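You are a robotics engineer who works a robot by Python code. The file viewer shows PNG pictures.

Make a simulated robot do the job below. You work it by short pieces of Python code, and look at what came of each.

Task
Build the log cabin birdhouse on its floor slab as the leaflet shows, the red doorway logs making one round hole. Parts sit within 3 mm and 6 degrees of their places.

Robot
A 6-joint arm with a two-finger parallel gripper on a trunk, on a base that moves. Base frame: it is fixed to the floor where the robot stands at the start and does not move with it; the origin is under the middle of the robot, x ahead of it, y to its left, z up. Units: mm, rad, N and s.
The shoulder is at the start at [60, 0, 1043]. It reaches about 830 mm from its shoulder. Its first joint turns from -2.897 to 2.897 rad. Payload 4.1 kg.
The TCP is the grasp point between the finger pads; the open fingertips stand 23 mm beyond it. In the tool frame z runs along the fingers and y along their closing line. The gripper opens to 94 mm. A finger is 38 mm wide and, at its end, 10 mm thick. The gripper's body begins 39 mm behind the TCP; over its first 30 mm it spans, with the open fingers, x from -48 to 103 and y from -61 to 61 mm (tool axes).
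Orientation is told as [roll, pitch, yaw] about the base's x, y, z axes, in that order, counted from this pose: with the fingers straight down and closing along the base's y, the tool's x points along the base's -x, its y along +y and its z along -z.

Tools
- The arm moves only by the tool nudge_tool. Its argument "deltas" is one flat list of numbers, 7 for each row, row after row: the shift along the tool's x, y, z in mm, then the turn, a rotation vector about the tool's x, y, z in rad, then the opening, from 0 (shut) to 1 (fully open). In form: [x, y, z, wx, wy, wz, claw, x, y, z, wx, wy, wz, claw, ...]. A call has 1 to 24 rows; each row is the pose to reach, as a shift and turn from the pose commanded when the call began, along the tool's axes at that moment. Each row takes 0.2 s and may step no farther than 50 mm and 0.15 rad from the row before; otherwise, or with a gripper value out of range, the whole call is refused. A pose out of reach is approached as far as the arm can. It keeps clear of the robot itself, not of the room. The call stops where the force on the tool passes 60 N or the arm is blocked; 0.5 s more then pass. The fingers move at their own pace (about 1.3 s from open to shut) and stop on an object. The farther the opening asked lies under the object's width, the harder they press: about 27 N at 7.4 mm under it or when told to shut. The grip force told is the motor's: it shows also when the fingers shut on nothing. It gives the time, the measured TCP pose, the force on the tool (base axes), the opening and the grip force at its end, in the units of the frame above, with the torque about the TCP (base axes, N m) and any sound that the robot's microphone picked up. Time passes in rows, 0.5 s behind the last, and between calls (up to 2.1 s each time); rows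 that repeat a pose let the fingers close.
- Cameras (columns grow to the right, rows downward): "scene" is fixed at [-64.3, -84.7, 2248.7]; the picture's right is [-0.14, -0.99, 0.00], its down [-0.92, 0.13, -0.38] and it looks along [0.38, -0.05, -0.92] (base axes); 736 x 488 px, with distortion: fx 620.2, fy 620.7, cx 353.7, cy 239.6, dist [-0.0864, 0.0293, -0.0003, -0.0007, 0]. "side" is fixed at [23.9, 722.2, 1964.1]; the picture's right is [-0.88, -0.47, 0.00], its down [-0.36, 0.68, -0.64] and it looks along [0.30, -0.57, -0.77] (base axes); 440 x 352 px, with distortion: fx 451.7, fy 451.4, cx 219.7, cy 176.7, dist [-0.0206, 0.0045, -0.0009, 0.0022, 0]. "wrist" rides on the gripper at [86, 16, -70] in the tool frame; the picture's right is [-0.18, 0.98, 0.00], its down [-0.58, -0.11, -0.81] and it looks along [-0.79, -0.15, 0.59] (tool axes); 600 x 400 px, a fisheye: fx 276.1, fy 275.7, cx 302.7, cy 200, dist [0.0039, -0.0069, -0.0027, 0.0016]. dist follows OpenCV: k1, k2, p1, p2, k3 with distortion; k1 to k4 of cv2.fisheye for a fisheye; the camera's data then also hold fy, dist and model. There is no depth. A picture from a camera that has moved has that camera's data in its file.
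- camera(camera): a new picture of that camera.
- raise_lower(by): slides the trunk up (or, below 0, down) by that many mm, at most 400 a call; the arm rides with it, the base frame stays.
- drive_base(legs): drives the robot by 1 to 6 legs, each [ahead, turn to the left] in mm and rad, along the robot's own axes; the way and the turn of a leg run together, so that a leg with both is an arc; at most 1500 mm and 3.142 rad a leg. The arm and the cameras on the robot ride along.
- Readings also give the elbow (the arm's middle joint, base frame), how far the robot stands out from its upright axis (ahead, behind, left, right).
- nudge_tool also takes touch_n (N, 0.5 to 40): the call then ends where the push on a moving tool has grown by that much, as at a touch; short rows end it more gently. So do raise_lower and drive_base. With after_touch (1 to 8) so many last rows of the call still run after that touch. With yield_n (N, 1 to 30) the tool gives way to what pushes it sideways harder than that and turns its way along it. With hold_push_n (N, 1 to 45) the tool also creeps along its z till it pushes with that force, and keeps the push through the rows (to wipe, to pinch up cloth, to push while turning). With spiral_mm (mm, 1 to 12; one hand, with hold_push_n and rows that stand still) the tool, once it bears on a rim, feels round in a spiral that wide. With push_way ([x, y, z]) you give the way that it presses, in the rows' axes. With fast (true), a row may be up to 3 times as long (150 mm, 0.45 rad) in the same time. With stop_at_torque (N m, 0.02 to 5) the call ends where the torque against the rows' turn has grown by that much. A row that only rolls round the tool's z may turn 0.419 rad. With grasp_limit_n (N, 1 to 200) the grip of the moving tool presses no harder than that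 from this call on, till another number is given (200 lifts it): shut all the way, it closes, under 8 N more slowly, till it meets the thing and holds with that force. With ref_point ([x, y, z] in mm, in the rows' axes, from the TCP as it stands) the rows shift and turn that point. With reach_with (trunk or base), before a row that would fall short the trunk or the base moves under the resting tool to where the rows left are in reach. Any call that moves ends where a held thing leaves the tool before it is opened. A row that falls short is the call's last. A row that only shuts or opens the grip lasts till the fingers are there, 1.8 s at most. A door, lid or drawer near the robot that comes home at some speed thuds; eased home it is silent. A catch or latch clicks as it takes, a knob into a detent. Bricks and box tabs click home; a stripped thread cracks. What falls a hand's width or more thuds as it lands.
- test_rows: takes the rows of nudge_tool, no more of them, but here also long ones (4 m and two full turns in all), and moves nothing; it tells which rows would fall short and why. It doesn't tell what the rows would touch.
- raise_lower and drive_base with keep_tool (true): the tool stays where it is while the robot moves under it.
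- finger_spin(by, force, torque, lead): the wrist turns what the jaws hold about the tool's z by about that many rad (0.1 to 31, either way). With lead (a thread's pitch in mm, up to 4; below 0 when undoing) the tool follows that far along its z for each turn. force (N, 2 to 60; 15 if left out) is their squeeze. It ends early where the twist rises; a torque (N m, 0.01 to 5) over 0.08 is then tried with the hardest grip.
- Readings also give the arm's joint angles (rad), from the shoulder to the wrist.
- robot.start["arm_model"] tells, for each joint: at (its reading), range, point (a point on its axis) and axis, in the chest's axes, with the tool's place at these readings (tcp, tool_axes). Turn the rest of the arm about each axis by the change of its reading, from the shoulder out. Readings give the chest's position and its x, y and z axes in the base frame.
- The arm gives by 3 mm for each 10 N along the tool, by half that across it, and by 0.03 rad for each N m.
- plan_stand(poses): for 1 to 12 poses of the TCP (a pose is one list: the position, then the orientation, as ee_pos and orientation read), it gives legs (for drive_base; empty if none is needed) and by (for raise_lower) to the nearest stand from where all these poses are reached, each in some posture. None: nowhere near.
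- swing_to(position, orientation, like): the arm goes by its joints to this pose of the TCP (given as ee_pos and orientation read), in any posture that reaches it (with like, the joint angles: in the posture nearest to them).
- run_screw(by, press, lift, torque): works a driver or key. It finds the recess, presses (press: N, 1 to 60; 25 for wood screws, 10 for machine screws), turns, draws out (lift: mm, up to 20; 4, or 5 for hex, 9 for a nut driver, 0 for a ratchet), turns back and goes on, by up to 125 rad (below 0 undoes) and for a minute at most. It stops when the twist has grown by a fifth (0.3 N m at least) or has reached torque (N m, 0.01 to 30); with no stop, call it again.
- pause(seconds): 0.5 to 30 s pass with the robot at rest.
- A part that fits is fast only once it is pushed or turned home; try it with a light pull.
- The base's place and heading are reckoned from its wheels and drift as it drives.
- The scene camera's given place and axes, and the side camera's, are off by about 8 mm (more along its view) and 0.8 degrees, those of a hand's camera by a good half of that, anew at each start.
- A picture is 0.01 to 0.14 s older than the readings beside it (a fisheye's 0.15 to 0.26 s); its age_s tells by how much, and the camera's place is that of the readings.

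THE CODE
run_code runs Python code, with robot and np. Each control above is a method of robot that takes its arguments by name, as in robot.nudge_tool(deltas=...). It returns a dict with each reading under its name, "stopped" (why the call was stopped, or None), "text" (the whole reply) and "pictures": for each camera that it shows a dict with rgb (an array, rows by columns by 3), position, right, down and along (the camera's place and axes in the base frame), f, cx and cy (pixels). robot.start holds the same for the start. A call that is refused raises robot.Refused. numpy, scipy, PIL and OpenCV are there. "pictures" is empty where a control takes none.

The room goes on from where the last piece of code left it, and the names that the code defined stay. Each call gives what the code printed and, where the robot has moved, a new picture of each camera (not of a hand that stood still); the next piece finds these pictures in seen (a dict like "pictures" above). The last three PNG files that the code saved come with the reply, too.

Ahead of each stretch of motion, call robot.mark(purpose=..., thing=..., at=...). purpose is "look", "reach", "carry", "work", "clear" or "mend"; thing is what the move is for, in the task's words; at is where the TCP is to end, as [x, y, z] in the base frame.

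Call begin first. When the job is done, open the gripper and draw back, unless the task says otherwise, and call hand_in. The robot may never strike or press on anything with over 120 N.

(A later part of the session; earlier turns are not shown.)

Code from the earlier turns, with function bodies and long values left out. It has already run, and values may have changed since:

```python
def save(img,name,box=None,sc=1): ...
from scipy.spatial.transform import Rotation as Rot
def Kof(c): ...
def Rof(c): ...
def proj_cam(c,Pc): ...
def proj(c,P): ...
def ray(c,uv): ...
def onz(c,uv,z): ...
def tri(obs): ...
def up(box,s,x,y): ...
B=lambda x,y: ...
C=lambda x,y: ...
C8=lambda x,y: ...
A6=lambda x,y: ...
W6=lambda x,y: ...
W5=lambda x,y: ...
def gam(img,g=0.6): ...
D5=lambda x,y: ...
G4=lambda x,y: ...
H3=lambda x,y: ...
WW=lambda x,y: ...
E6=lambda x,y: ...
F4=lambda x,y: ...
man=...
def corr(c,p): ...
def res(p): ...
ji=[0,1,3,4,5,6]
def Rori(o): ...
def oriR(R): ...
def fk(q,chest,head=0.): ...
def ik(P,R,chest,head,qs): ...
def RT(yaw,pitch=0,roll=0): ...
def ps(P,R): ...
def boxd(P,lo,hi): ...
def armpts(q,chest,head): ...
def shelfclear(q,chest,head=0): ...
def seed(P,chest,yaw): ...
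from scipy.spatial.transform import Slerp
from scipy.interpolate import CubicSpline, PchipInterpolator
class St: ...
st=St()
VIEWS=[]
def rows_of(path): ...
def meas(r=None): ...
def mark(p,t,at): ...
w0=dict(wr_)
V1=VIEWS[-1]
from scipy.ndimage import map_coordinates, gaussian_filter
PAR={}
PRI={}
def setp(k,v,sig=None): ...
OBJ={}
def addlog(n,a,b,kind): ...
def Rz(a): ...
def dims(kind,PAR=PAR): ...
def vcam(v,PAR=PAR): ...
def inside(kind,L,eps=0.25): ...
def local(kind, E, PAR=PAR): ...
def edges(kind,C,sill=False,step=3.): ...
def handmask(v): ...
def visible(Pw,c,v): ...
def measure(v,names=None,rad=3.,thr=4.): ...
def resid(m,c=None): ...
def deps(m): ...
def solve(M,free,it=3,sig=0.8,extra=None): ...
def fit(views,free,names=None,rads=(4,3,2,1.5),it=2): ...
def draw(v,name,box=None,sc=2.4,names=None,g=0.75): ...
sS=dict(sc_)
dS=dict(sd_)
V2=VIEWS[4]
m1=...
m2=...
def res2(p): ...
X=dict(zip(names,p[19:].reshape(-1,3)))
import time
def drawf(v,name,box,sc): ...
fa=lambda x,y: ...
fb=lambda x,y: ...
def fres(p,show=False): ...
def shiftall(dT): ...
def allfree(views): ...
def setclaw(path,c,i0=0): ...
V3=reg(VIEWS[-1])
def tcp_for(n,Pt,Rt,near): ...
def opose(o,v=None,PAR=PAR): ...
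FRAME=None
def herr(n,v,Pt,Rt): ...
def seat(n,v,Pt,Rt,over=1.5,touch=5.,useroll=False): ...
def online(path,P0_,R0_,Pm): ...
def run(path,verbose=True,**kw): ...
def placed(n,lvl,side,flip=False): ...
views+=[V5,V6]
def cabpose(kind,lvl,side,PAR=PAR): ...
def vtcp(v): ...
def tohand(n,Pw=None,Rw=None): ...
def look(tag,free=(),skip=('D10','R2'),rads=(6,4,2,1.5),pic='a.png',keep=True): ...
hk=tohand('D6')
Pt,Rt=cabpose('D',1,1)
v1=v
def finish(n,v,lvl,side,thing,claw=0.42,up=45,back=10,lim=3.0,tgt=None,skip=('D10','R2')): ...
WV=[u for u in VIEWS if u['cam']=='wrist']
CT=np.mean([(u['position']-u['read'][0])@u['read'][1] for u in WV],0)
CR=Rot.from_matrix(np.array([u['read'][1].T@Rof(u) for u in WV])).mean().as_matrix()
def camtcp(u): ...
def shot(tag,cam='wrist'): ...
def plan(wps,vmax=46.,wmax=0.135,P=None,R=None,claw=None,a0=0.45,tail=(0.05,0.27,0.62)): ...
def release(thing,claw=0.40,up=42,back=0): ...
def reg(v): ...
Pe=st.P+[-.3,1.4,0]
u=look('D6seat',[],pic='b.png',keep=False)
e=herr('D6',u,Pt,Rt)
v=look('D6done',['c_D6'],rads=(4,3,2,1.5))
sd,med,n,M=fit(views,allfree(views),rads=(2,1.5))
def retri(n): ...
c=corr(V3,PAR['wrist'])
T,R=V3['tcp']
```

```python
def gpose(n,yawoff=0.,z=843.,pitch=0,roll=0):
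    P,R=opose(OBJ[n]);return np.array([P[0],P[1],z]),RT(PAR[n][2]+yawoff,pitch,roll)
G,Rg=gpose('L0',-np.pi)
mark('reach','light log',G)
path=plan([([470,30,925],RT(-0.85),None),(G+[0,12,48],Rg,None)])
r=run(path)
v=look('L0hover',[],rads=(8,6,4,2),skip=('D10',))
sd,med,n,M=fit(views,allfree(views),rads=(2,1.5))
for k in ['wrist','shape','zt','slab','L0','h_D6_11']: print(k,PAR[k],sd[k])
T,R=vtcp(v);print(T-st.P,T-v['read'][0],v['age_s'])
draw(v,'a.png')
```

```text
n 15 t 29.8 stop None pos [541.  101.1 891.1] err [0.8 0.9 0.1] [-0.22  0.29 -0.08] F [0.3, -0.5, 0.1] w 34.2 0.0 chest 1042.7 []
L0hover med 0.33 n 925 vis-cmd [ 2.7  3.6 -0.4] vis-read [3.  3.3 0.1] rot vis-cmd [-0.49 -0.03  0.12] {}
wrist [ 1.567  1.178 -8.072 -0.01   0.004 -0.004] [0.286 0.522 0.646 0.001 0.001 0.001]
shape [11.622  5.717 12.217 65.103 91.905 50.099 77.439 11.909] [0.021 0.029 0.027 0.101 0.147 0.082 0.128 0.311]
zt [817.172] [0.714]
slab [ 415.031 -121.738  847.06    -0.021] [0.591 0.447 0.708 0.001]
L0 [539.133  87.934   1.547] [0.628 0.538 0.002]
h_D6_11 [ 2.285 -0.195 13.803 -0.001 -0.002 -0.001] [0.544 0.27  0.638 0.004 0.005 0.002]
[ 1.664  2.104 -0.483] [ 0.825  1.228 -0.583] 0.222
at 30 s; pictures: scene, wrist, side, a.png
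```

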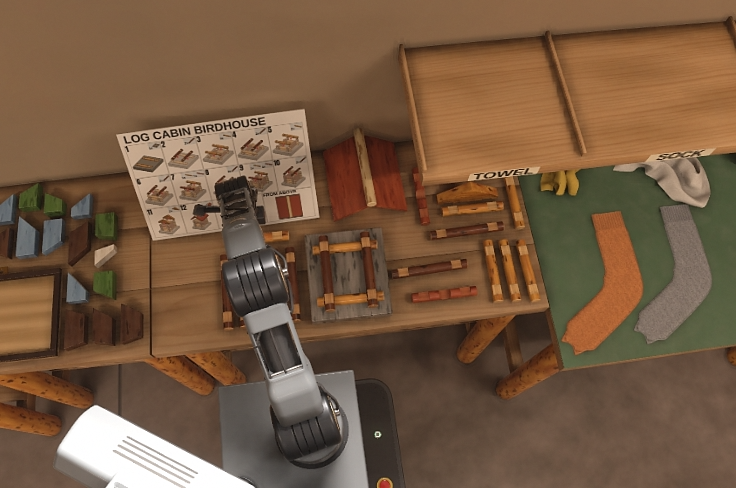

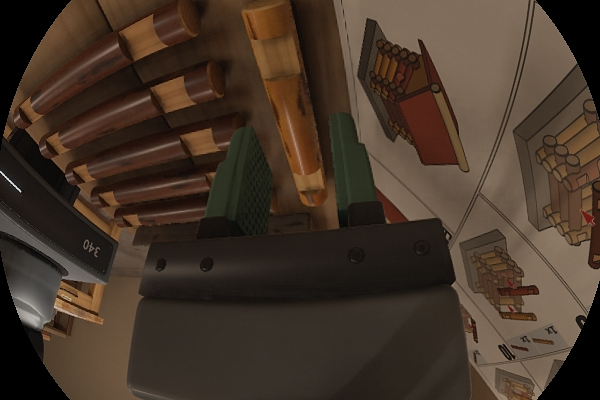

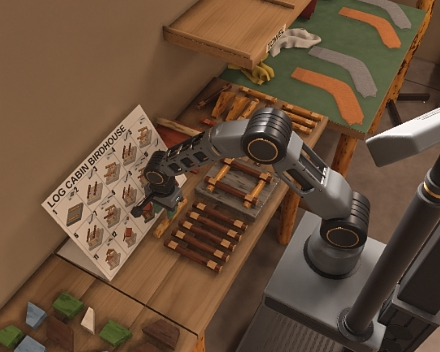

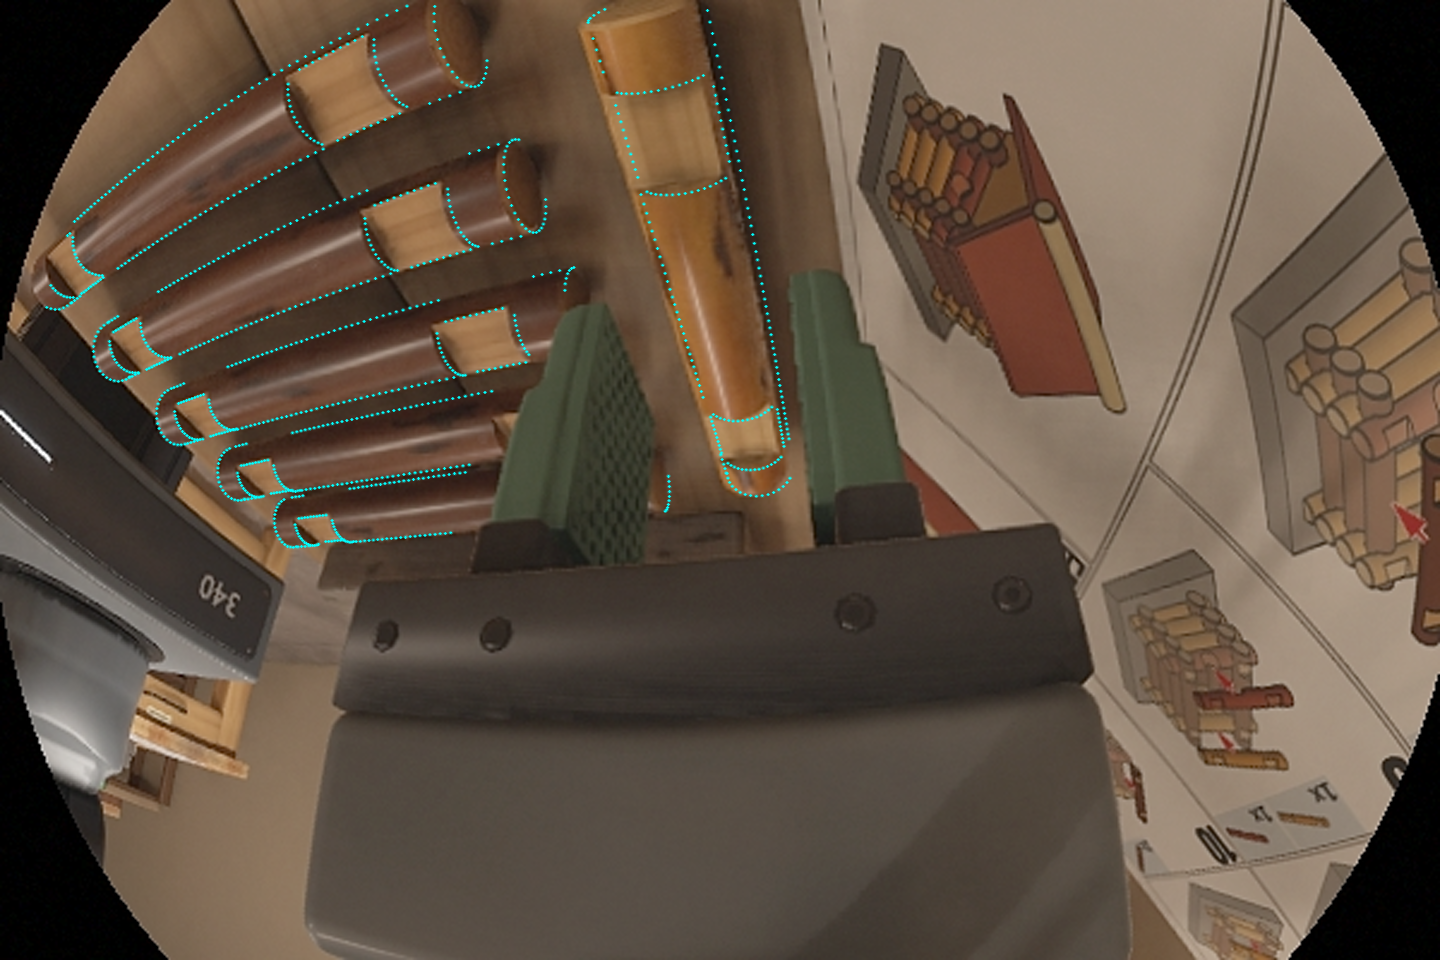

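```python
PAR['L0'][0]-=2.5
sd,med,n,M=fit([v],['L0'],names=['L0'],rads=(5,3,2),it=3);print(PAR['L0'],med)
sd,med,n,M=fit(views,allfree(views),rads=(2,1.5))
for k in ['wrist','shape','zt','slab','L0','h_D6_11']: print(k,PAR[k],sd[k])
T,R=vtcp(v);print(T-st.P,T-v['read'][0],np.degrees(Rot.from_matrix(R@st.R.T).as_rotvec()))
draw(v,'a.png',(100,0,400,230),4)
save(np.ascontiguousarray(np.rot90(gam(v['rgb'],.7)[0:400,340:600],1)),'b.png',None,3.6)
```

```text
[537.079  88.184   1.546] 0.3165028176299542
wrist [ 1.593  1.101 -8.296 -0.01   0.004 -0.004] [0.286 0.522 0.646 0.001 0.001 0.001]
shape [11.62   5.727 12.209 65.028 91.827 50.058 77.327 11.892] [0.021 0.028 0.026 0.101 0.146 0.082 0.128 0.311]
zt [817.239] [0.714]
slab [ 414.537 -121.571  847.169   -0.02 ] [0.59  0.446 0.708 0.001]
L0 [538.117  88.091   1.546] [0.627 0.537 0.002]
h_D6_11 [ 2.61  -0.118 13.782 -0.001 -0.001 -0.001] [0.544 0.27  0.638 0.004 0.005 0.002]
[2.679 2.05  0.001] [ 1.839  1.174 -0.099] [-0.273  0.089  0.094]
at 30 s; pictures: a.png, b.png
```

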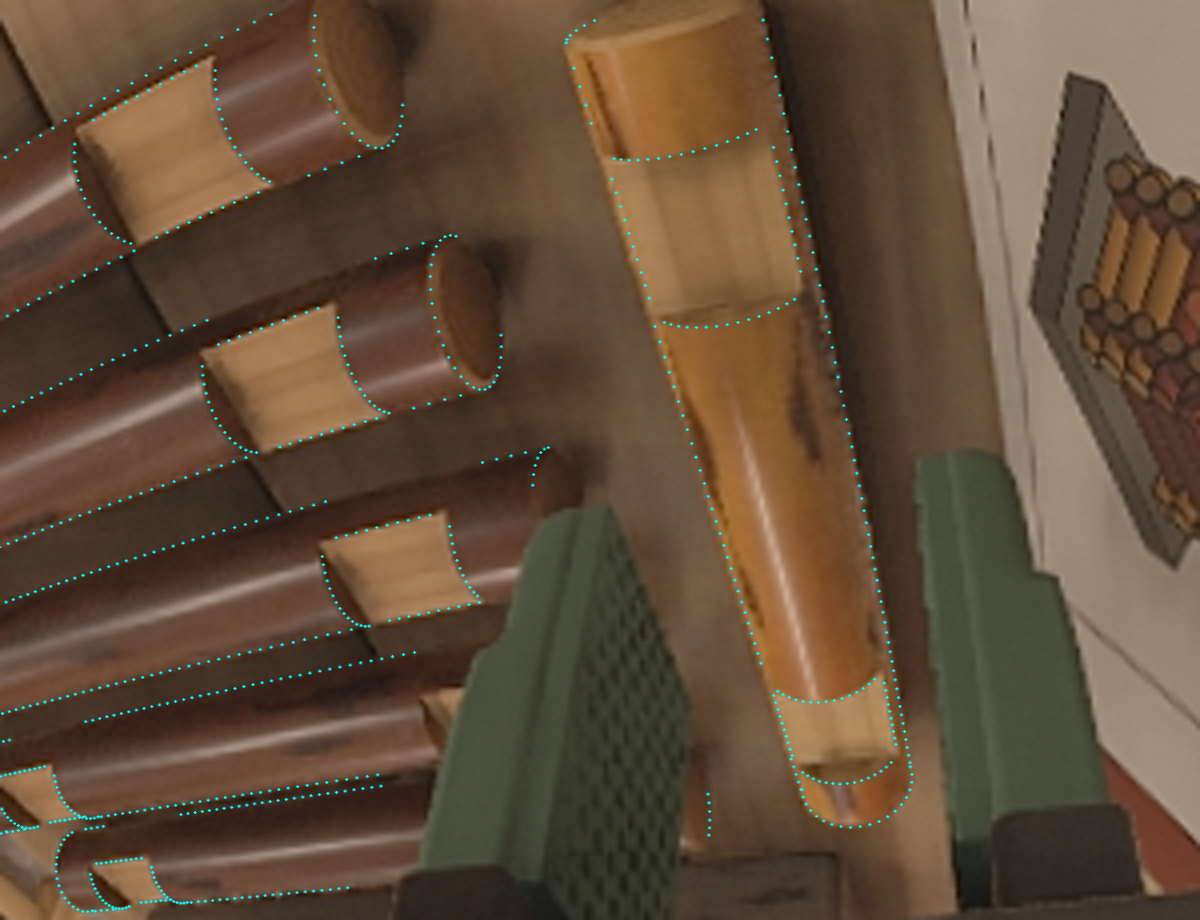

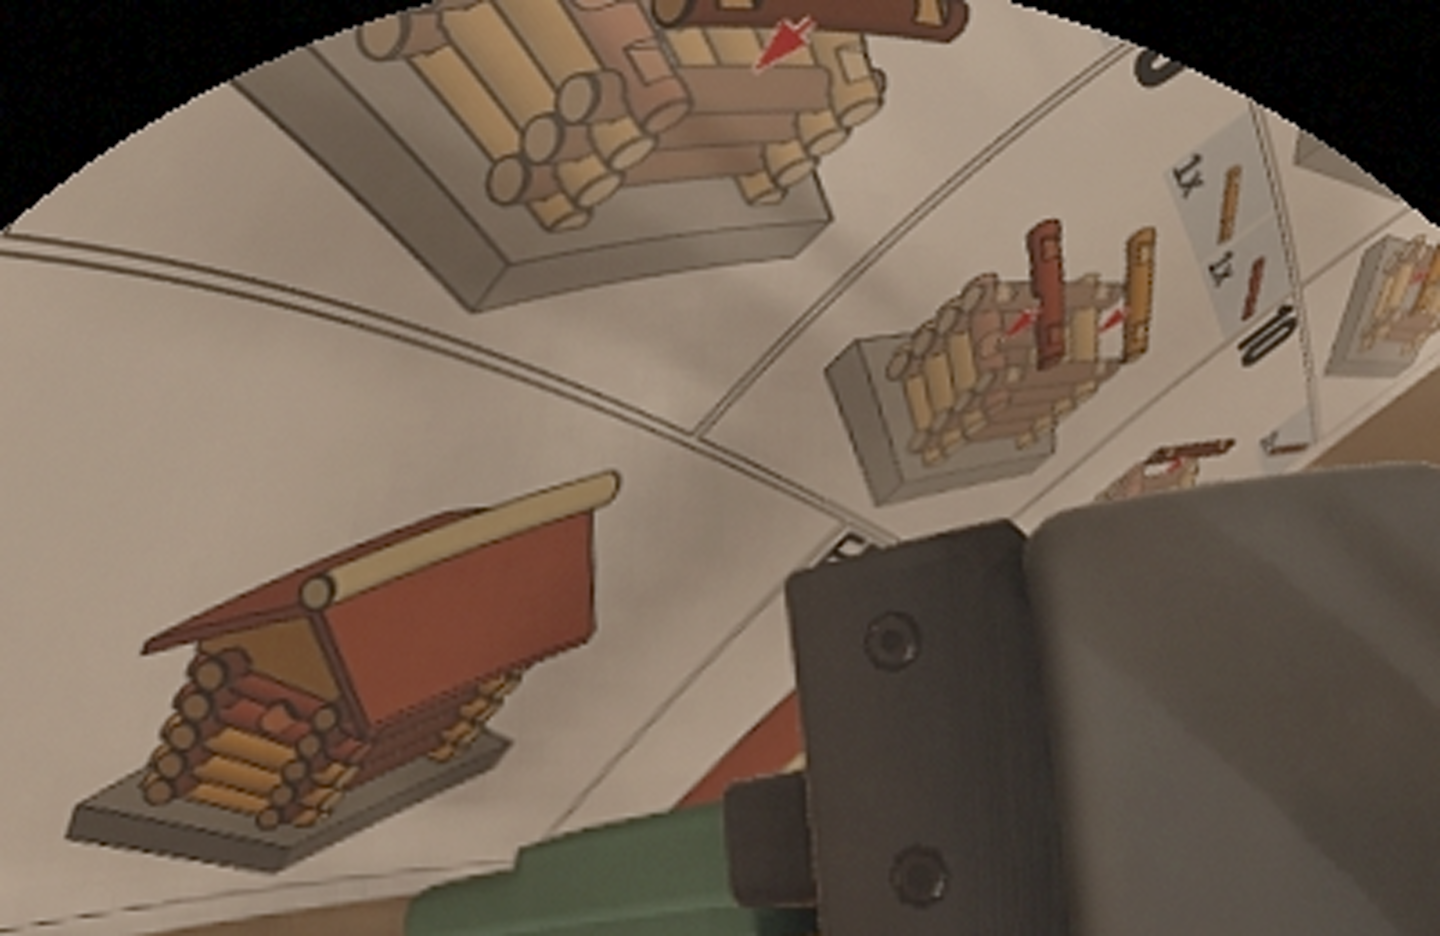

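```python
def tohand(n,off3=np.zeros(3)):
    o=OBJ[n];Pw,Rw=opose(o);T,R=st.P+off3,st.R;off=R.T@(Pw-T)
    Rl=R.T@Rw
    if Rl[0,0]>0: Rl=Rl@Rz(np.pi)
    ax=Rl[:,0].copy();ax[1]=0;ax/=np.linalg.norm(ax);z=Rl[:,2]-ax*(ax@Rl[:,2]);z/=np.linalg.norm(z)
    k='h_%s_%d'%(n,len(VIEWS));setp(k,[off[0],0,off[2],0,0,0],[1.5,.4,1.0,.004,.004,.003])
    OBJ[n]=dict(kind=o['kind'],mode='hand',par=k,R=np.c_[ax,np.cross(z,ax),z]);return k
def bias(v):
    return vtcp(v)[0]-v['cmd'][0]
b=bias(v)*[1,1,0]
G,Rg=gpose('L0',-np.pi);G=G-b
path=plan([(G+[0,0,22],Rg,None),(G,Rg,None)],vmax=30,tail=(.15,.55))
r=run(path+[(G,Rg,0.0)])
hk=tohand('L0',b)
Pt,Rt=cabpose('L',2,1);T,R=tcp_for('L0',Pt,Rt,st.R);T=T-b*0.7
if 20<r['grip_width']<24.5:
    mark('carry','light log',T)
    path=plan([(G+[-2,0,35],st.R,None),([505,10,918],R,None),([T[0]+3,T[1]+45,T[2]+34],R,None),(T+[0,0,17],R,None)])
    r=run(path);v=look('L0over',[hk]);print(herr('L0',v,Pt,Rt))
```

```text
n 5 t 31.9 stop None pos [536.9  86.2 843.4] err [1.5 0.2 0.4] [-0.17  0.12  0.29] F [-0.6, 0.4, 3.0] w 21.9 27.1 chest 1042.7 []
n 9 t 34.2 stop None pos [ 478.  -124.7  902. ] err [ 0.3 -0.4 -0.1] [-0.23  0.12 -0.01] F [-0.1, -0.7, 0.6] w 21.9 26.8 chest 1042.7 []
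L0over med 0.20 n 445 vis-cmd [ 3.   0.8 -0.7] vis-read [ 2.5  0.5 -0.1] rot vis-cmd [-0.28 -0.04 -0.04] {'h_L0_17': [1.046, -0.208, 13.969, -0.001, 0.003, -0.001]}
(array([ -0.909,  -0.346, -16.482]), array([ 0.002,  0.002, -0.001]), array([ 480.46 , -122.531,  887.435]))
at 34 s; pictures: scene, wrist, side, a.png
```

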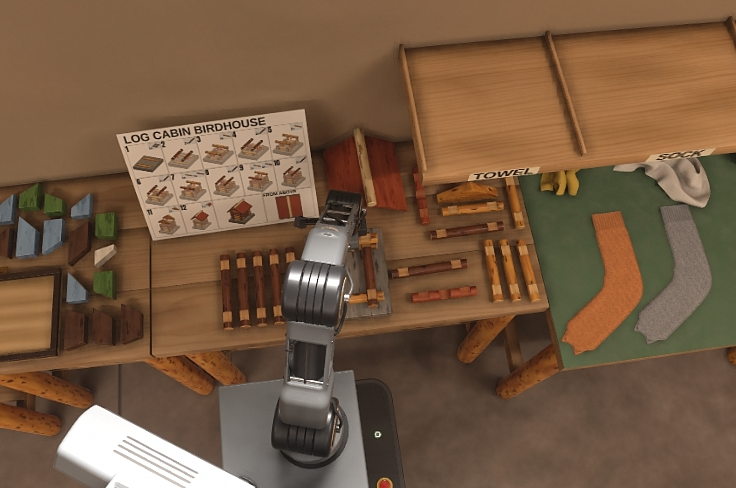

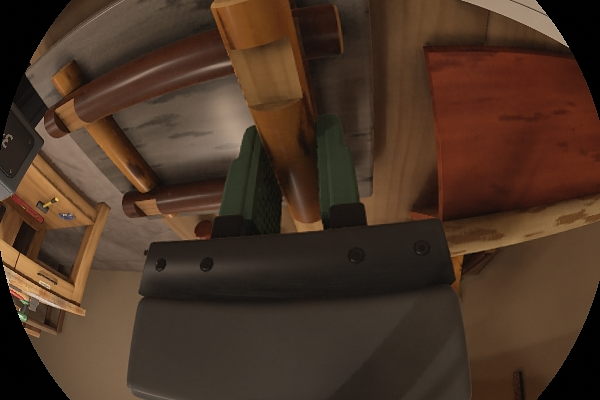

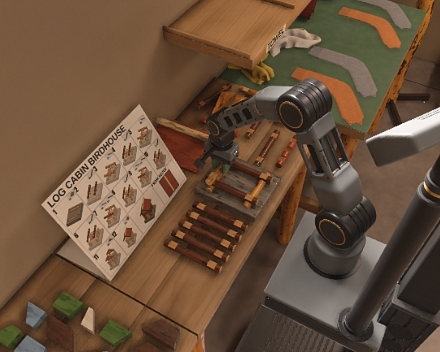

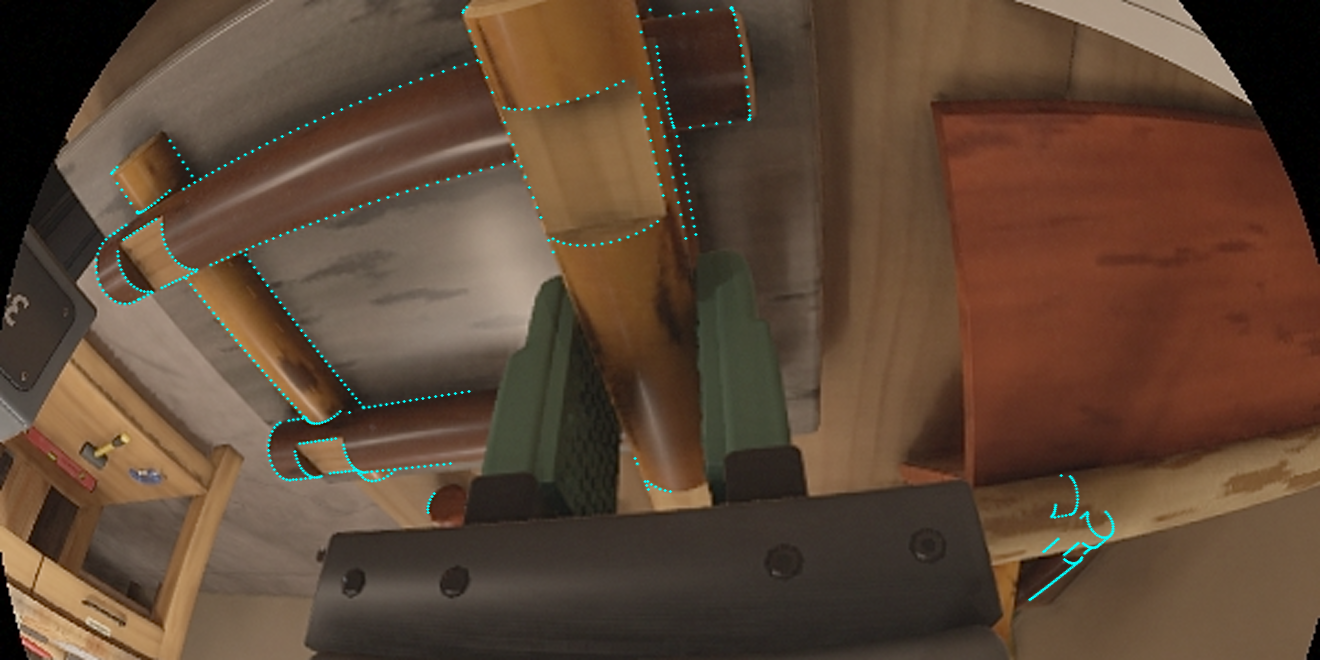

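```python
def target(kind,lvl,side,k=0.7):
    Pt,Rt=cabpose(kind,lvl,side);Rs=Rz(PAR['slab'][3]);d=[]
    for n,o in OBJ.items():
        if o['mode']=='cab' and o['lvl']==lvl-1:
            Pn,Rn=cabpose(o['kind'],o['lvl'],o['side']);Pa,Ra=opose(o);c=Rn.T@(Pt-Pn);c=np.array([c[0],0,0])
            d.append((Pa+Ra@c)-(Pn+Rn@c))
    dd=np.mean(d,0);dd[:2]*=k
    return Pt+dd,Rt
def seat(n,v,Pt,Rt,over=2.0,touch=7.):
    e,w,Ph=herr(n,v,Pt,Rt)
    dR=Rot.from_rotvec(w).as_matrix();Tm,_=vtcp(v)
    shift=e+(dR@(Tm-Ph)-(Tm-Ph))
    Pe=st.P+shift;Re=dR@st.R;h=-shift[2]
    hs=[x for x in (h*0.5+5.5,9,6,3.5,1.2,-0.6,-over) if x<h-0.5]
    r=run([(Pe+[0,0,x],Re,st.claw) for x in hs],touch_n=touch)
    print('shift',shift.round(1),'rot',np.degrees(w).round(2),'z above seat %.1f'%(r['ee_pos'][2]-Pe[2]),'tq',r['ft_torque'])
    return r,r['ee_pos'][2]-Pe[2]
def finish(n,v,lvl,side,thing,claw=0.36,up=45,back=10,lim=2.6,skip=('D10','R2')):
    Pt,Rt=target(OBJ[n]['kind'],lvl,side)
    r,dz=seat(n,v,Pt,Rt)
    u=look(n+'seat',[],pic='b.png',keep=False,skip=skip);e=herr(n,u,Pt,Rt);print('seat err',e[0].round(1),np.degrees(e[1]).round(2))
    if e[0][2]<-lim or np.hypot(*e[0][:2])>2.5: print('NOT SEATED');return u
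    release(thing,claw,up,back);placed(n,lvl,side)
    import os;os.remove('b.png')
    return look(n+'done',['c_'+n],rads=(4,3,2,1.5),skip=skip)
RS=('D10','R2','L4','L5','D9','L1','L2','L3')
print(target('L',2,1)[0]-Pt)
v=finish('L0',v,2,1,'light log',skip=RS)
```

```text
[ 0.261 -0.292  0.105]
n 7 t 35.7 stop None pos [ 478.6 -125.6  885.8] err [ 1.5 -0.6  2.1] [-0.27  0.02  0.03] F [-0.8, -0.4, 5.5] w 21.9 26.9 chest 1042.8 []
shift [ -0.6  -0.7 -16.4] rot [ 0.1   0.09 -0.04] z above seat 0.1 tq [0.08, 0.06, 0.0]
L0seat med 0.21 n 435 vis-cmd [2.8 1.  1.7] vis-read [3.3 1.5 0.5] rot vis-cmd [-0.35 -0.07  0.03] {}
seat err [ 0.2 -0.2 -0.4] [ 0.07  0.03 -0.07]
n 5 t 38.0 stop None pos [ 478.7 -115.9  928.5] err [ 1.4 -0.8 -0.2] [-0.27  0.02  0.03] F [0.6, 0.8, -0.1] w 34.4 0.1 chest 1042.7 []
L0done med 0.34 n 366 vis-cmd [-1.1  0.4 -1. ] vis-read [-0.8  0.8 -0.2] rot vis-cmd [-0.25 -0.08 -0.12] {'c_L0': [-0.163, 1.72, -0.021, -0.005, -0.001, 0.008]}
at 38 s; pictures: scene, wrist, side, a.png
```

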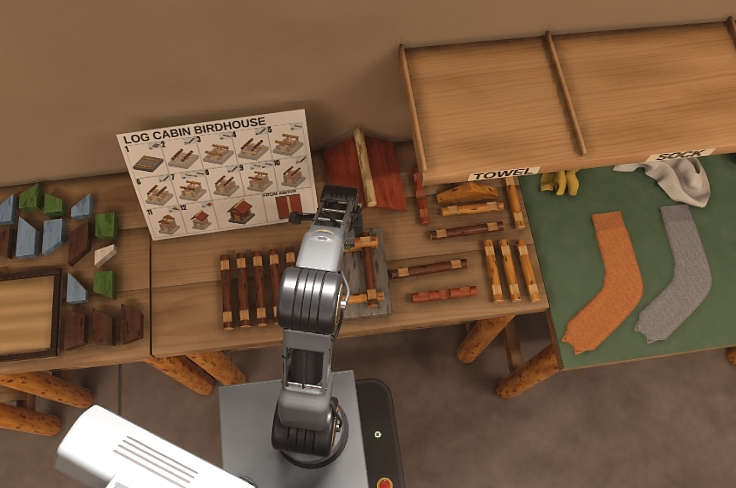

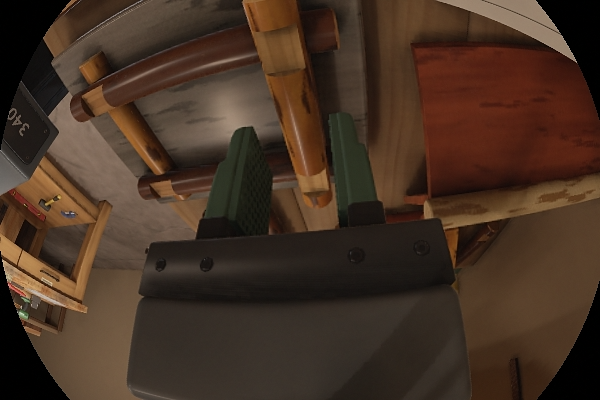

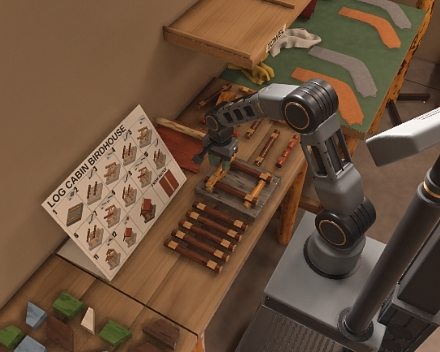

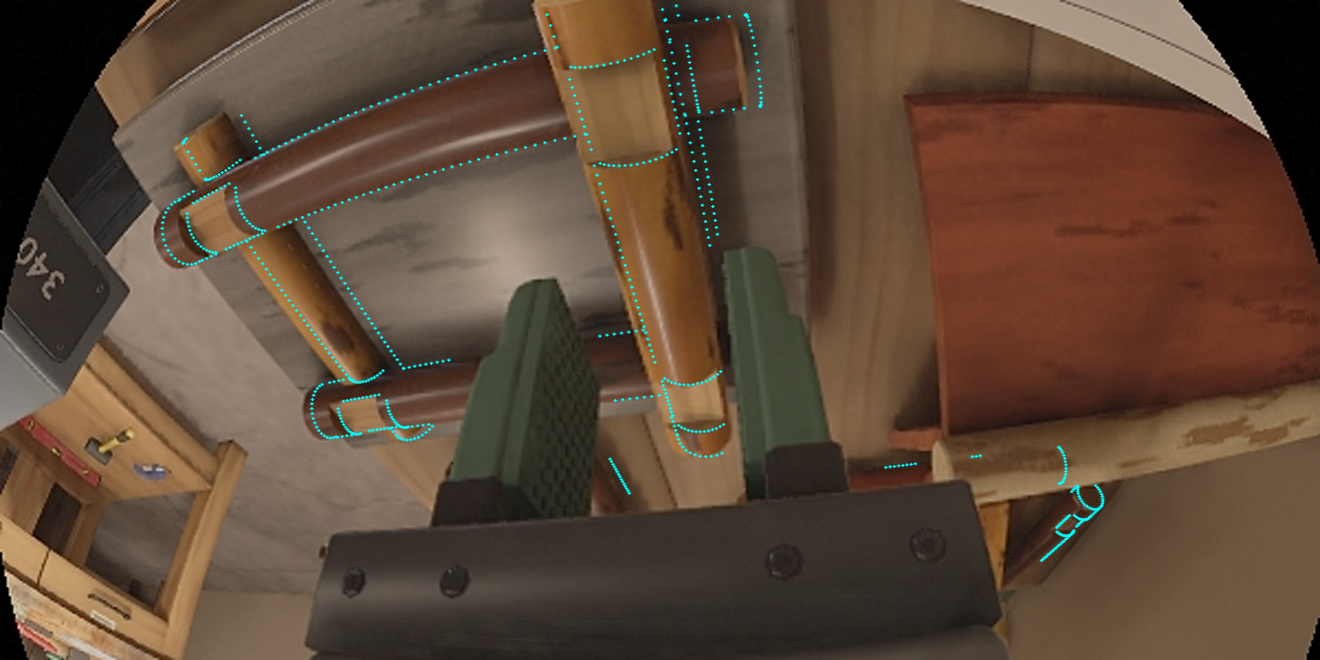

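```python
setp('mount',np.zeros(6),[3,3,.3,.004,.004,.004])
def vcam(v,PAR=PAR):
    c=corr(v,PAR[v['cam']])
    if v['cam']=='wrist':
        T,R=v['tcp'];m=PAR['mount'];dR=R@Rot.from_rotvec(m[3:]).as_matrix()@R.T
        c['position']=T+R@m[:3]+dR@(c['position']-T);c['right'],c['down'],c['along']=(dR@Rof(c)).T
    if v.get('par'): c=corr(c,PAR[v['par']])
    if v.get('frame'):
        f=PAR[v['frame']];Rf=Rot.from_rotvec(f[3:6]).as_matrix();o=np.array([420,-120,850.])
        c['position']=o+Rf@(c['position']-o)+f[:3];c['right'],c['down'],c['along']=(Rf@Rof(c)).T
    return c
def deps(m):
    v,o=m['v'],m['o'];return [k for k in (v['cam'],v.get('par'),v.get('frame'),'mount' if v['cam']=='wrist' else None,'shape',o['par'],{'table':'zt','cab':'slab'}.get(o['mode'])) if k]
def solve(M,free,it=3,sig=0.8):
    idx={};n=0
    for k in free: idx[k]=n;n+=len(PAR[k])
    for _ in range(it):
        H=np.zeros((n,n));g=np.zeros(n);rs=[];cache={}
        for m in M:
            v=m['v'];ck=(v['cam'],v.get('par'),v.get('frame'),'mount')
            if (id(v),) not in cache: cache[(id(v),)]=vcam(v)
            c0=cache[(id(v),)];r=resid(m,c0);rs.append(r);w=m['w']/sig**2/(1+(r/0.5)**2);J=[];ii=[]
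            for k in deps(m):
                if k not in idx: continue
                for j in range(len(PAR[k])):
                    h=1e-4;PAR[k][j]+=h;c=c0
                    if k in ck:
                        if (id(v),k,j) not in cache: cache[(id(v),k,j)]=vcam(v)
                        c=cache[(id(v),k,j)]
                    J.append((resid(m,c)-r)/h);PAR[k][j]-=h;ii.append(idx[k]+j)
            if not J: continue
            J=np.array(J);H[np.ix_(ii,ii)]+=(J*w)@J.T;g[ii]+=(J*w)@r
        for k in free:
            mu,sg=PRI[k];s=slice(idx[k],idx[k]+len(mu));H[s,s]+=np.diag(1/sg**2);g[s]+=(PAR[k]-mu)/sg**2
        d=-np.linalg.solve(H,g)
        for k in free: PAR[k]+=d[idx[k]:idx[k]+len(PAR[k])]
    Cv=np.sqrt(np.diag(np.linalg.inv(H)));rs=np.concatenate(rs)
    return {k:Cv[idx[k]:idx[k]+len(PAR[k])] for k in free},np.median(abs(rs)),len(rs)
def allfree(views): return ['wrist','mount','scene','side','shape','zt','slab']+sorted({o['par'] for v in views for o in v['objs'].values() if o['par']})+[v['par'] for v in views if v.get('par')]+sorted({v['frame'] for v in views if v.get('frame')})
def edgepts(v,names):
    c=vcam(v);m=handmask(v);A=[];Tt=[]
    for n in names:
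        o=v['objs'][n];P,R=opose(o,v);C=(c['position']-P)@R
        if np.linalg.norm(C)>420: continue
        E=edges(o['kind'],C,o.get('lvl')==0,step=3.5);L=local(o['kind'],E);Pw=P+L@R.T;uv=proj(c,Pw)
        ok=(uv[:,0]>3)&(uv[:,1]>3)&(uv[:,0]<m.shape[1]-4)&(uv[:,1]<m.shape[0]-4)
        ok[ok]=m[uv[ok,1].round().astype(int),uv[ok,0].round().astype(int)]==0
        if ok.sum()<3: continue
        ok[ok]=visible(Pw[ok],c,v)
        A.append(Pw[ok]);Tt.append((np.where(E[:,6:7]>0,np.c_[0*L[:,0],L[:,2],-L[:,1]]/12,[[1,0,0]])@R.T)[ok])
    return np.concatenate(A),np.concatenate(Tt)
def gridsearch(v,names,rng=(5,5,3),step=0.7):
    """best shift of these parts (world axes) onto the picture's edges"""
    c=vcam(v);Pw,Tt=edgepts(v,names);uv=proj(c,Pw);t2=proj(c,Pw+.3*Tt)-uv;t2/=np.linalg.norm(t2,axis=1)[:,None]+1e-9;nr=np.c_[-t2[:,1],t2[:,0]]
    im=gaussian_filter(np.sqrt(v['rgb'].astype(np.float32))*12,(.8,.8,0));ss=np.arange(-24,24.01,.5)
    q=uv[:,None]+nr[:,None]*ss[None,:,None];prof=np.stack([map_coordinates(im[...,k],[q[...,1],q[...,0]],order=1,mode='nearest') for k in range(3)],-1)
    g=np.zeros(prof.shape[:2]);g[:,1:-1]=np.linalg.norm(prof[:,2:]-prof[:,:-2],axis=2);g=g/(g+8)
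    J=np.stack([((proj(c,Pw+.5*e)-uv)*nr).sum(1)/.5 for e in np.eye(3)],1)
    D=np.stack(np.meshgrid(*[np.arange(-np.floor(a/step),np.floor(a/step)+1)*step for a in rng]),-1).reshape(-1,3)
    sc_=np.concatenate([g[np.arange(len(g))[None],np.clip(np.rint((d@J.T+24)*2).astype(int),0,len(ss)-1)].mean(1) for d in np.array_split(D,max(1,len(D)//500))])
    return D[sc_.argmax()],sc_.max(),np.median(sc_)
def register(v,free=(),rng=(5,5,3.5),rads=(3,2,1.5)):
    fixed=[n for n,o in v['objs'].items() if o['mode']!='hand' and n not in v['skip']]
    d,s1,s0=gridsearch(v,fixed,rng)
    PAR[v['par']][:3]-=Rof(vcam(v)).T@d
    for n,o in v['objs'].items():
        if o['mode']=='hand' and o['par'] in free:
            d2,_,_=gridsearch(v,[n],(5,1.5,2),0.5);PAR[o['par']][:3]+=vtcp(v)[1].T@d2
    fit([v],[v['par']],rads=rads[:1],it=2,names=fixed)
    return fit([v],list(free)+[v['par']],rads=rads,it=3)+(s1,s0)
def look(tag,free=(),skip=('D10','R2'),rads=(3,2,1.5),pic='a.png',keep=True,rng=(5,5,3.5)):
    v=reg(shot(tag));v['skip']=tuple(skip)
    sd,med,n,M,s1,s0=register(v,free,rng,rads[-3:])
    T,R=vtcp(v)
    print(tag,'med %.2f n %d score %.2f/%.2f'%(med,n,s1,s0),'vis-cmd',(T-st.P).round(1),'rot',np.degrees(Rot.from_matrix(R@st.R.T).as_rotvec()).round(2),{k:PAR[k].round(3).tolist() for k in free})
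    if pic: draw(v,pic,(0,0,600,300),2.2,names=[n for n in v['objs'] if n not in skip])
    if keep: views.append(v)
    return v
PAR['c_L0'][:]=0;PAR[v['par']][:]=0
print(register(v,['c_L0'])[1:3],PAR['c_L0'])
for u in views:
    if u['tag']=='L0over': u['skip']=RS
t0=time.time()
sd,med,n,M=fit(views,allfree(views),rads=(2,1.5));print(time.time()-t0)
for k in ['wrist','mount','shape','zt','slab','c_D7','c_D6','c_L0','L1']: print(k,PAR[k],sd[k])
for u in views:
    if u['cam']=='wrist':
        T,R=vtcp(u);print(u['tag'],'vis-read',(T-u['read'][0]).round(1),'vis-cmd',(T-u['cmd'][0]).round(1) if 'cmd' in u else '',np.degrees(Rot.from_matrix(R@u['tcp'][1].T).as_rotvec()).round(2))
draw(v,'a.png',(0,0,600,300),2.2)
```

```text
(np.float64(0.21590670398313716), 556) [ 0.07  -0.074  0.49   0.001 -0.002 -0.   ]
8.205328702926636
wrist [ 1.824  1.474 -7.494 -0.01   0.003 -0.003] [0.33  0.531 0.659 0.003 0.002 0.003]
mount [ 2.677  0.979  0.014  0.     0.    -0.001] [0.811 0.6   0.299 0.003 0.003 0.002]
shape [11.645  5.753 12.211 65.047 91.832 50.067 77.279 12.04 ] [0.02  0.028 0.025 0.1   0.145 0.081 0.127 0.219]
zt [817.071] [0.717]
slab [ 412.976 -120.594  847.088   -0.02 ] [0.527 0.532 0.71  0.002]
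c_D7 [ 0.229 -0.372  0.031  0.006  0.    -0.003] [0.064 0.083 0.223 0.006 0.001 0.001]
c_D6 [ 0.554 -0.353 -0.09   0.013  0.     0.003] [0.089 0.088 0.23  0.012 0.001 0.001]
c_L0 [ 0.169 -0.105  0.25   0.001 -0.003  0.   ] [0.264 0.134 0.409 0.014 0.003 0.002]
L1 [ 378.737 -472.11    -0.032] [0.78  0.781 0.003]
start vis-read [-2.5  0.7 -0.1] vis-cmd  [-0.09 -0.12 -0.04]
overslab vis-read [-3.3 -0.6  0.3] vis-cmd  [-0.13  0.17 -0.03]
D7hover vis-read [-3.3  0.7  0.9] vis-cmd  [0.07 0.03 0.01]
D7grip vis-read [-2.4  0.5 -0.1] vis-cmd  [-0.02 -0.09  0.09]
D7over vis-read [-2.3  1.4  0.5] vis-cmd  [0.07 0.05 0.11]
D7seat vis-read [-3.4  0.6  0.1] vis-cmd  [-0.05 -0.    0.08]
D7done vis-read [-2.8  1.1 -0.7] vis-cmd  [0.01 0.09 0.08]
D6over vis-read [-2.6  3.1  0.4] vis-cmd [-3.1  2.8  0.9] [0.16 0.03 0.11]
D6seat vis-read [-1.7  1.2 -0.3] vis-cmd [-2.4  1.8 -0.3] [-0.08  0.04  0.05]
D6done vis-read [-1.7  1.6 -0.1] vis-cmd [-1.6  0.9 -1.7] [-0.13 -0.01  0.13]
L0hover vis-read [ 0.8  3.1 -0.2] vis-cmd [ 1.6  4.  -0.1] [0.06 0.04 0.17]
L0over vis-read [ 1.2  3.1 -0.6] vis-cmd [ 1.5  2.7 -0.7] [-0.04 -0.01  0.08]
L0done vis-read [ 0.3  3.1 -1.3] vis-cmd [ 1.7  2.3 -1.5] [-0.02 -0.04  0.01]
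at 38 s; pictures: a.png
```

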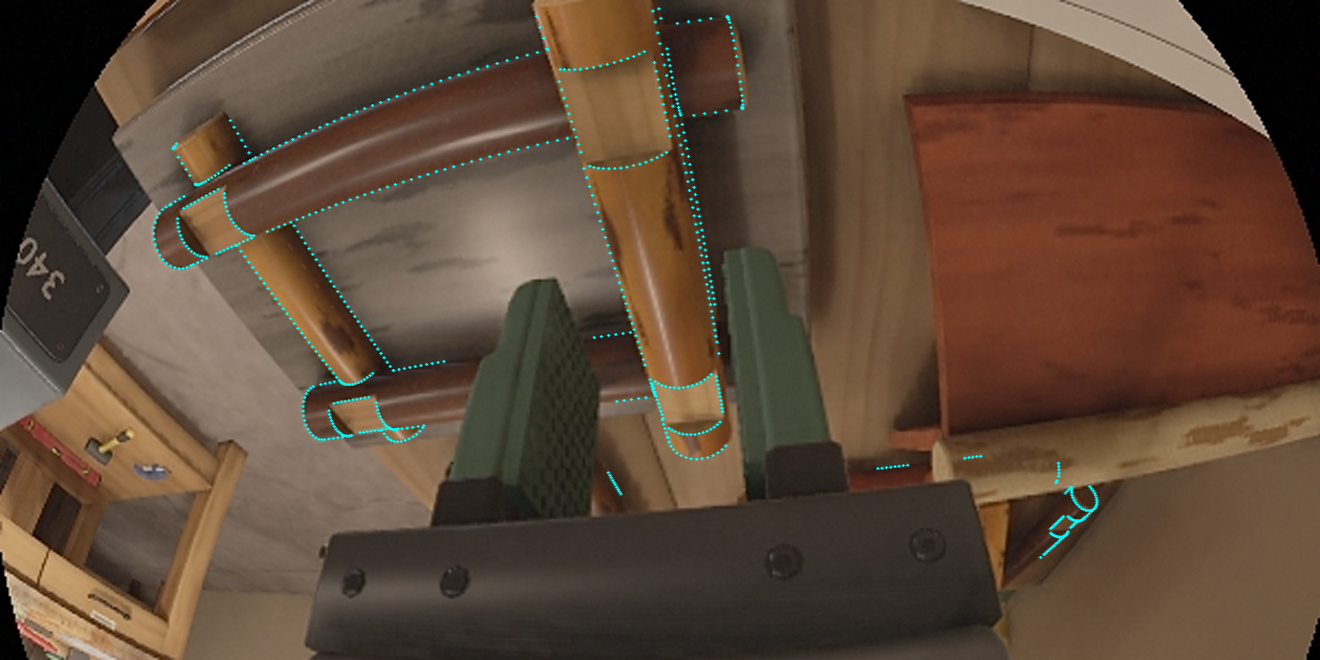

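```python
def mb(R): return R@PAR['mount'][:3]*[1,1,0]
def clearance(path,chest=None,q=None):
    r=st.r;chest=r['chest position'] if chest is None else chest;head=np.arctan2(r['chest axes'][0][1],r['chest axes'][0][0])
    q=np.array(r['joint angles'])[ji] if q is None else q;o=[];es=[];qs=[]
    for P,R,c in path:
        q,e=ik(P,R,chest,head,q);o.append(shelfclear(q,chest,head));es.append(e);qs.append(q)
    return np.round(o).astype(int).tolist(),round(max(es),1),np.array(qs)
SHELF=(np.array([465,-2000,1160.]),np.array([790,-278,1220.]))
G,Rg=gpose('L1');G=G-mb(Rg)
mark('reach','light log',G)
path=plan([([430,-240,935],RT(-1.0),None),([380,-410,920],RT(-0.3),None),(G+[-12,0,46],Rg,None)])
print(clearance(path)[:2]);r=run(path)
v=look('L1hover',[],skip=('D10','R2','D1','D2','D3','D4','D5'))
sd,med,n,M=fit(views,allfree(views),rads=(2,1.5))
for k in ['wrist','mount','zt','slab','L1','L2','L3','R1','D8']: print(k,PAR[k],sd[k])
print(bias(v));draw(v,'a.png')
```

```text
([115, 93, 69, 47, 29, 21, 27, 35, 45, 54, 62, 75, 84, 88, 89], np.float64(0.0))
n 15 t 41.5 stop None pos [ 370.3 -473.7  888.9] err [ 0.9 -0.5 -0.1] [ 0.11 -0.06 -0.15] F [-0.5, -0.6, -0.2] w 34.4 0.0 chest 1042.7 []
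L1hover med 0.24 n 769 score 0.56/0.32 vis-cmd [-2.6  0.1  0.5] rot [ 0.14  0.09 -0.05] {}
wrist [ 1.82   1.485 -7.514 -0.01   0.003 -0.003] [0.33  0.531 0.655 0.003 0.002 0.003]
mount [ 2.707  0.977  0.014  0.     0.    -0.001] [0.806 0.593 0.299 0.003 0.003 0.002]
zt [817.098] [0.707]
slab [ 412.993 -120.573  847.119   -0.02 ] [0.523 0.528 0.702 0.001]
L1 [ 378.832 -471.826   -0.035] [0.713 0.711 0.002]
L2 [ 374.896 -512.725   -0.006] [0.752 0.752 0.002]
L3 [ 368.65  -557.129    0.021] [0.797 0.806 0.003]
R1 [ 335.718 -343.389    1.564] [0.619 0.622 0.002]
D8 [ 403.562 -319.42     1.601] [0.589 0.59  0.001]
[-2.425  0.279  0.294]
at 41 s; pictures: scene, wrist, side, a.png
```

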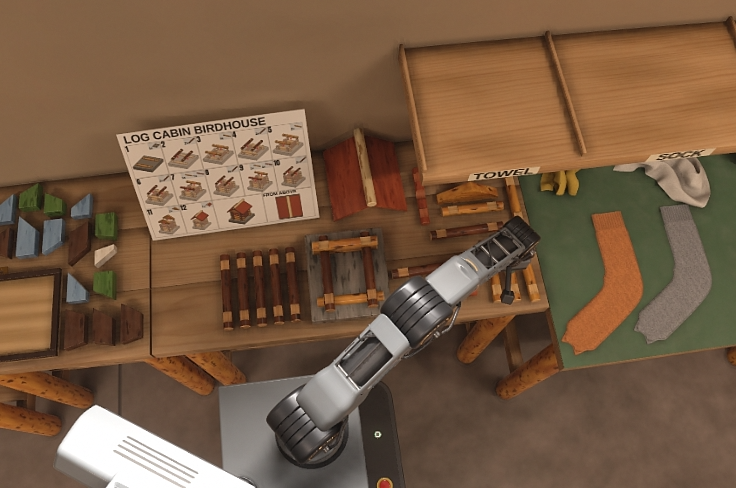

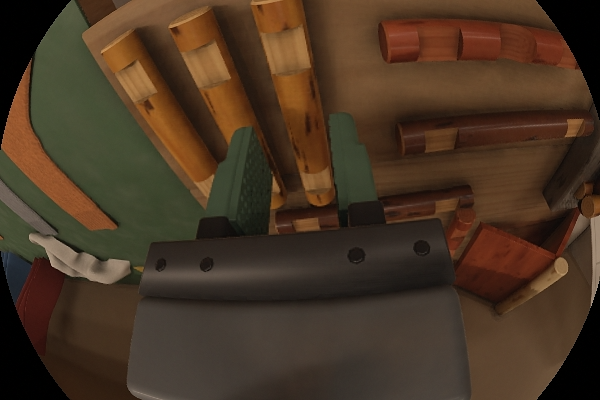

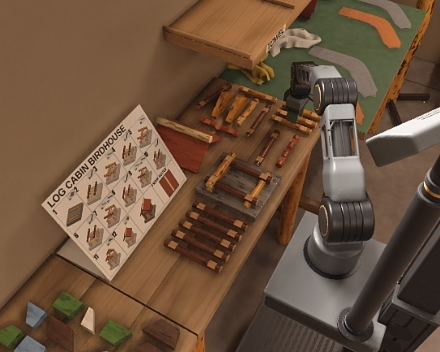

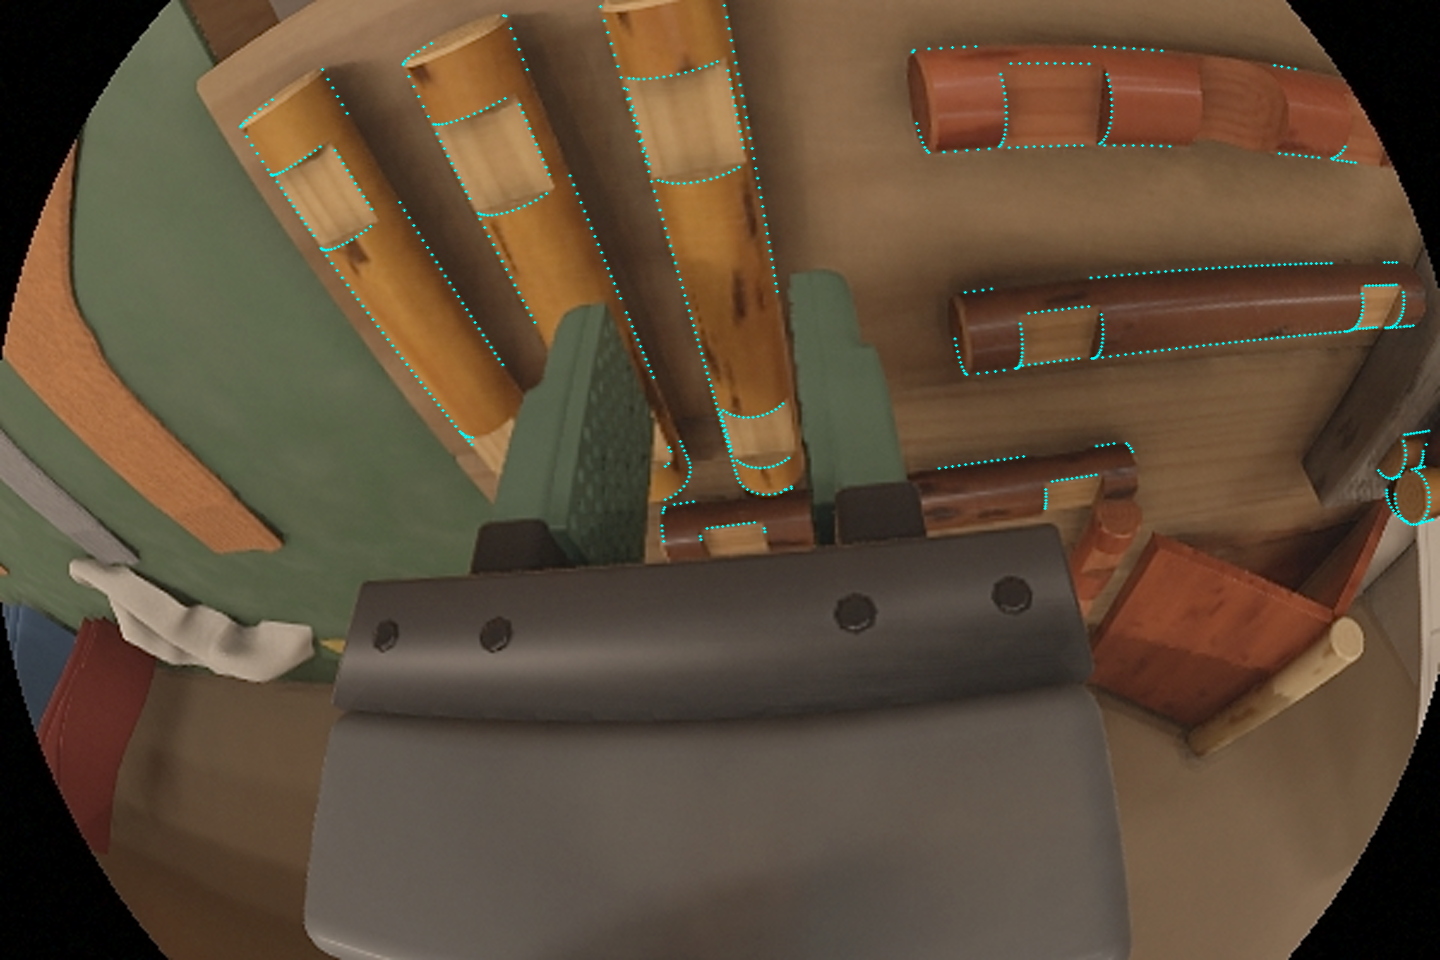

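```python
def grasp(n,v,yawoff=0.,claw=None,z=843.,**kw):
    G,Rg=gpose(n,yawoff,z,**kw);b=(0.6*bias(v)+0.4*mb(Rg))*[1,1,0] if v is not None else mb(Rg);G=G-b
    path=plan([(G-Rg[:,2]*24,Rg,claw),(G,Rg,None)],vmax=30,tail=(.15,.55))
    r=run(path+[(G,Rg,0.0)]);hk=tohand(n,b)
    assert 20<r['grip_width']<24.5
    return G,hk
def aim(n,lvl,side,near):
    Pt,Rt=target(OBJ[n]['kind'],lvl,side);T,R=tcp_for(n,Pt,Rt,near);return T-mb(R),R,Pt,Rt
G,hk=grasp('L1',v,claw=0.325)
T,R,Pt,Rt=aim('L1',2,-1,RT(-1.57))
mark('carry','light log',T)
path=plan([(G+[0,3,35],st.R,None),([360,-350,915],RT(-0.6),None),([T[0],T[1]-45,T[2]+33],R,None),(T+[0,0,17],R,None)])
cl=clearance(path);print(cl[:2]);assert min(cl[0])>25 and cl[1]<1
r=run(path);v=look('L1over',[hk],skip=RS[:5]+('L2','L3'));print(herr('L1',v,Pt,Rt))
```

```text
n 5 t 43.3 stop None pos [ 381.9 -471.8  843.2] err [0.5 0.6 0.2] [0.   0.06 0.02] F [-0.5, 0.2, 3.0] w 22.0 27.1 chest 1042.7 []
([96, 82, 77, 76, 78, 80, 82, 83, 85, 87, 93, 101, 115, 134, 155, 164, 166], np.float64(0.0))
n 17 t 47.1 stop None pos [ 347.3 -123.2  901.9] err [ 0.1 -1.  -0.5] [0.06 0.06 0.09] F [0.3, 0.4, -0.5] w 22.0 26.6 chest 1042.7 []
L1over med 0.28 n 436 score 0.52/0.33 vis-cmd [-0.2  1.7 -0.6] rot [-0.09  0.03  0.2 ] {'h_L1_21': [1.46, -0.107, 13.839, -0.001, 0.002, 0.0]}
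(array([  1.279,  -0.48 , -16.8  ]), array([-0.001, -0.   , -0.003]), array([ 346.951, -119.074,  887.961]))
at 47 s; pictures: scene, wrist, side, a.png
```

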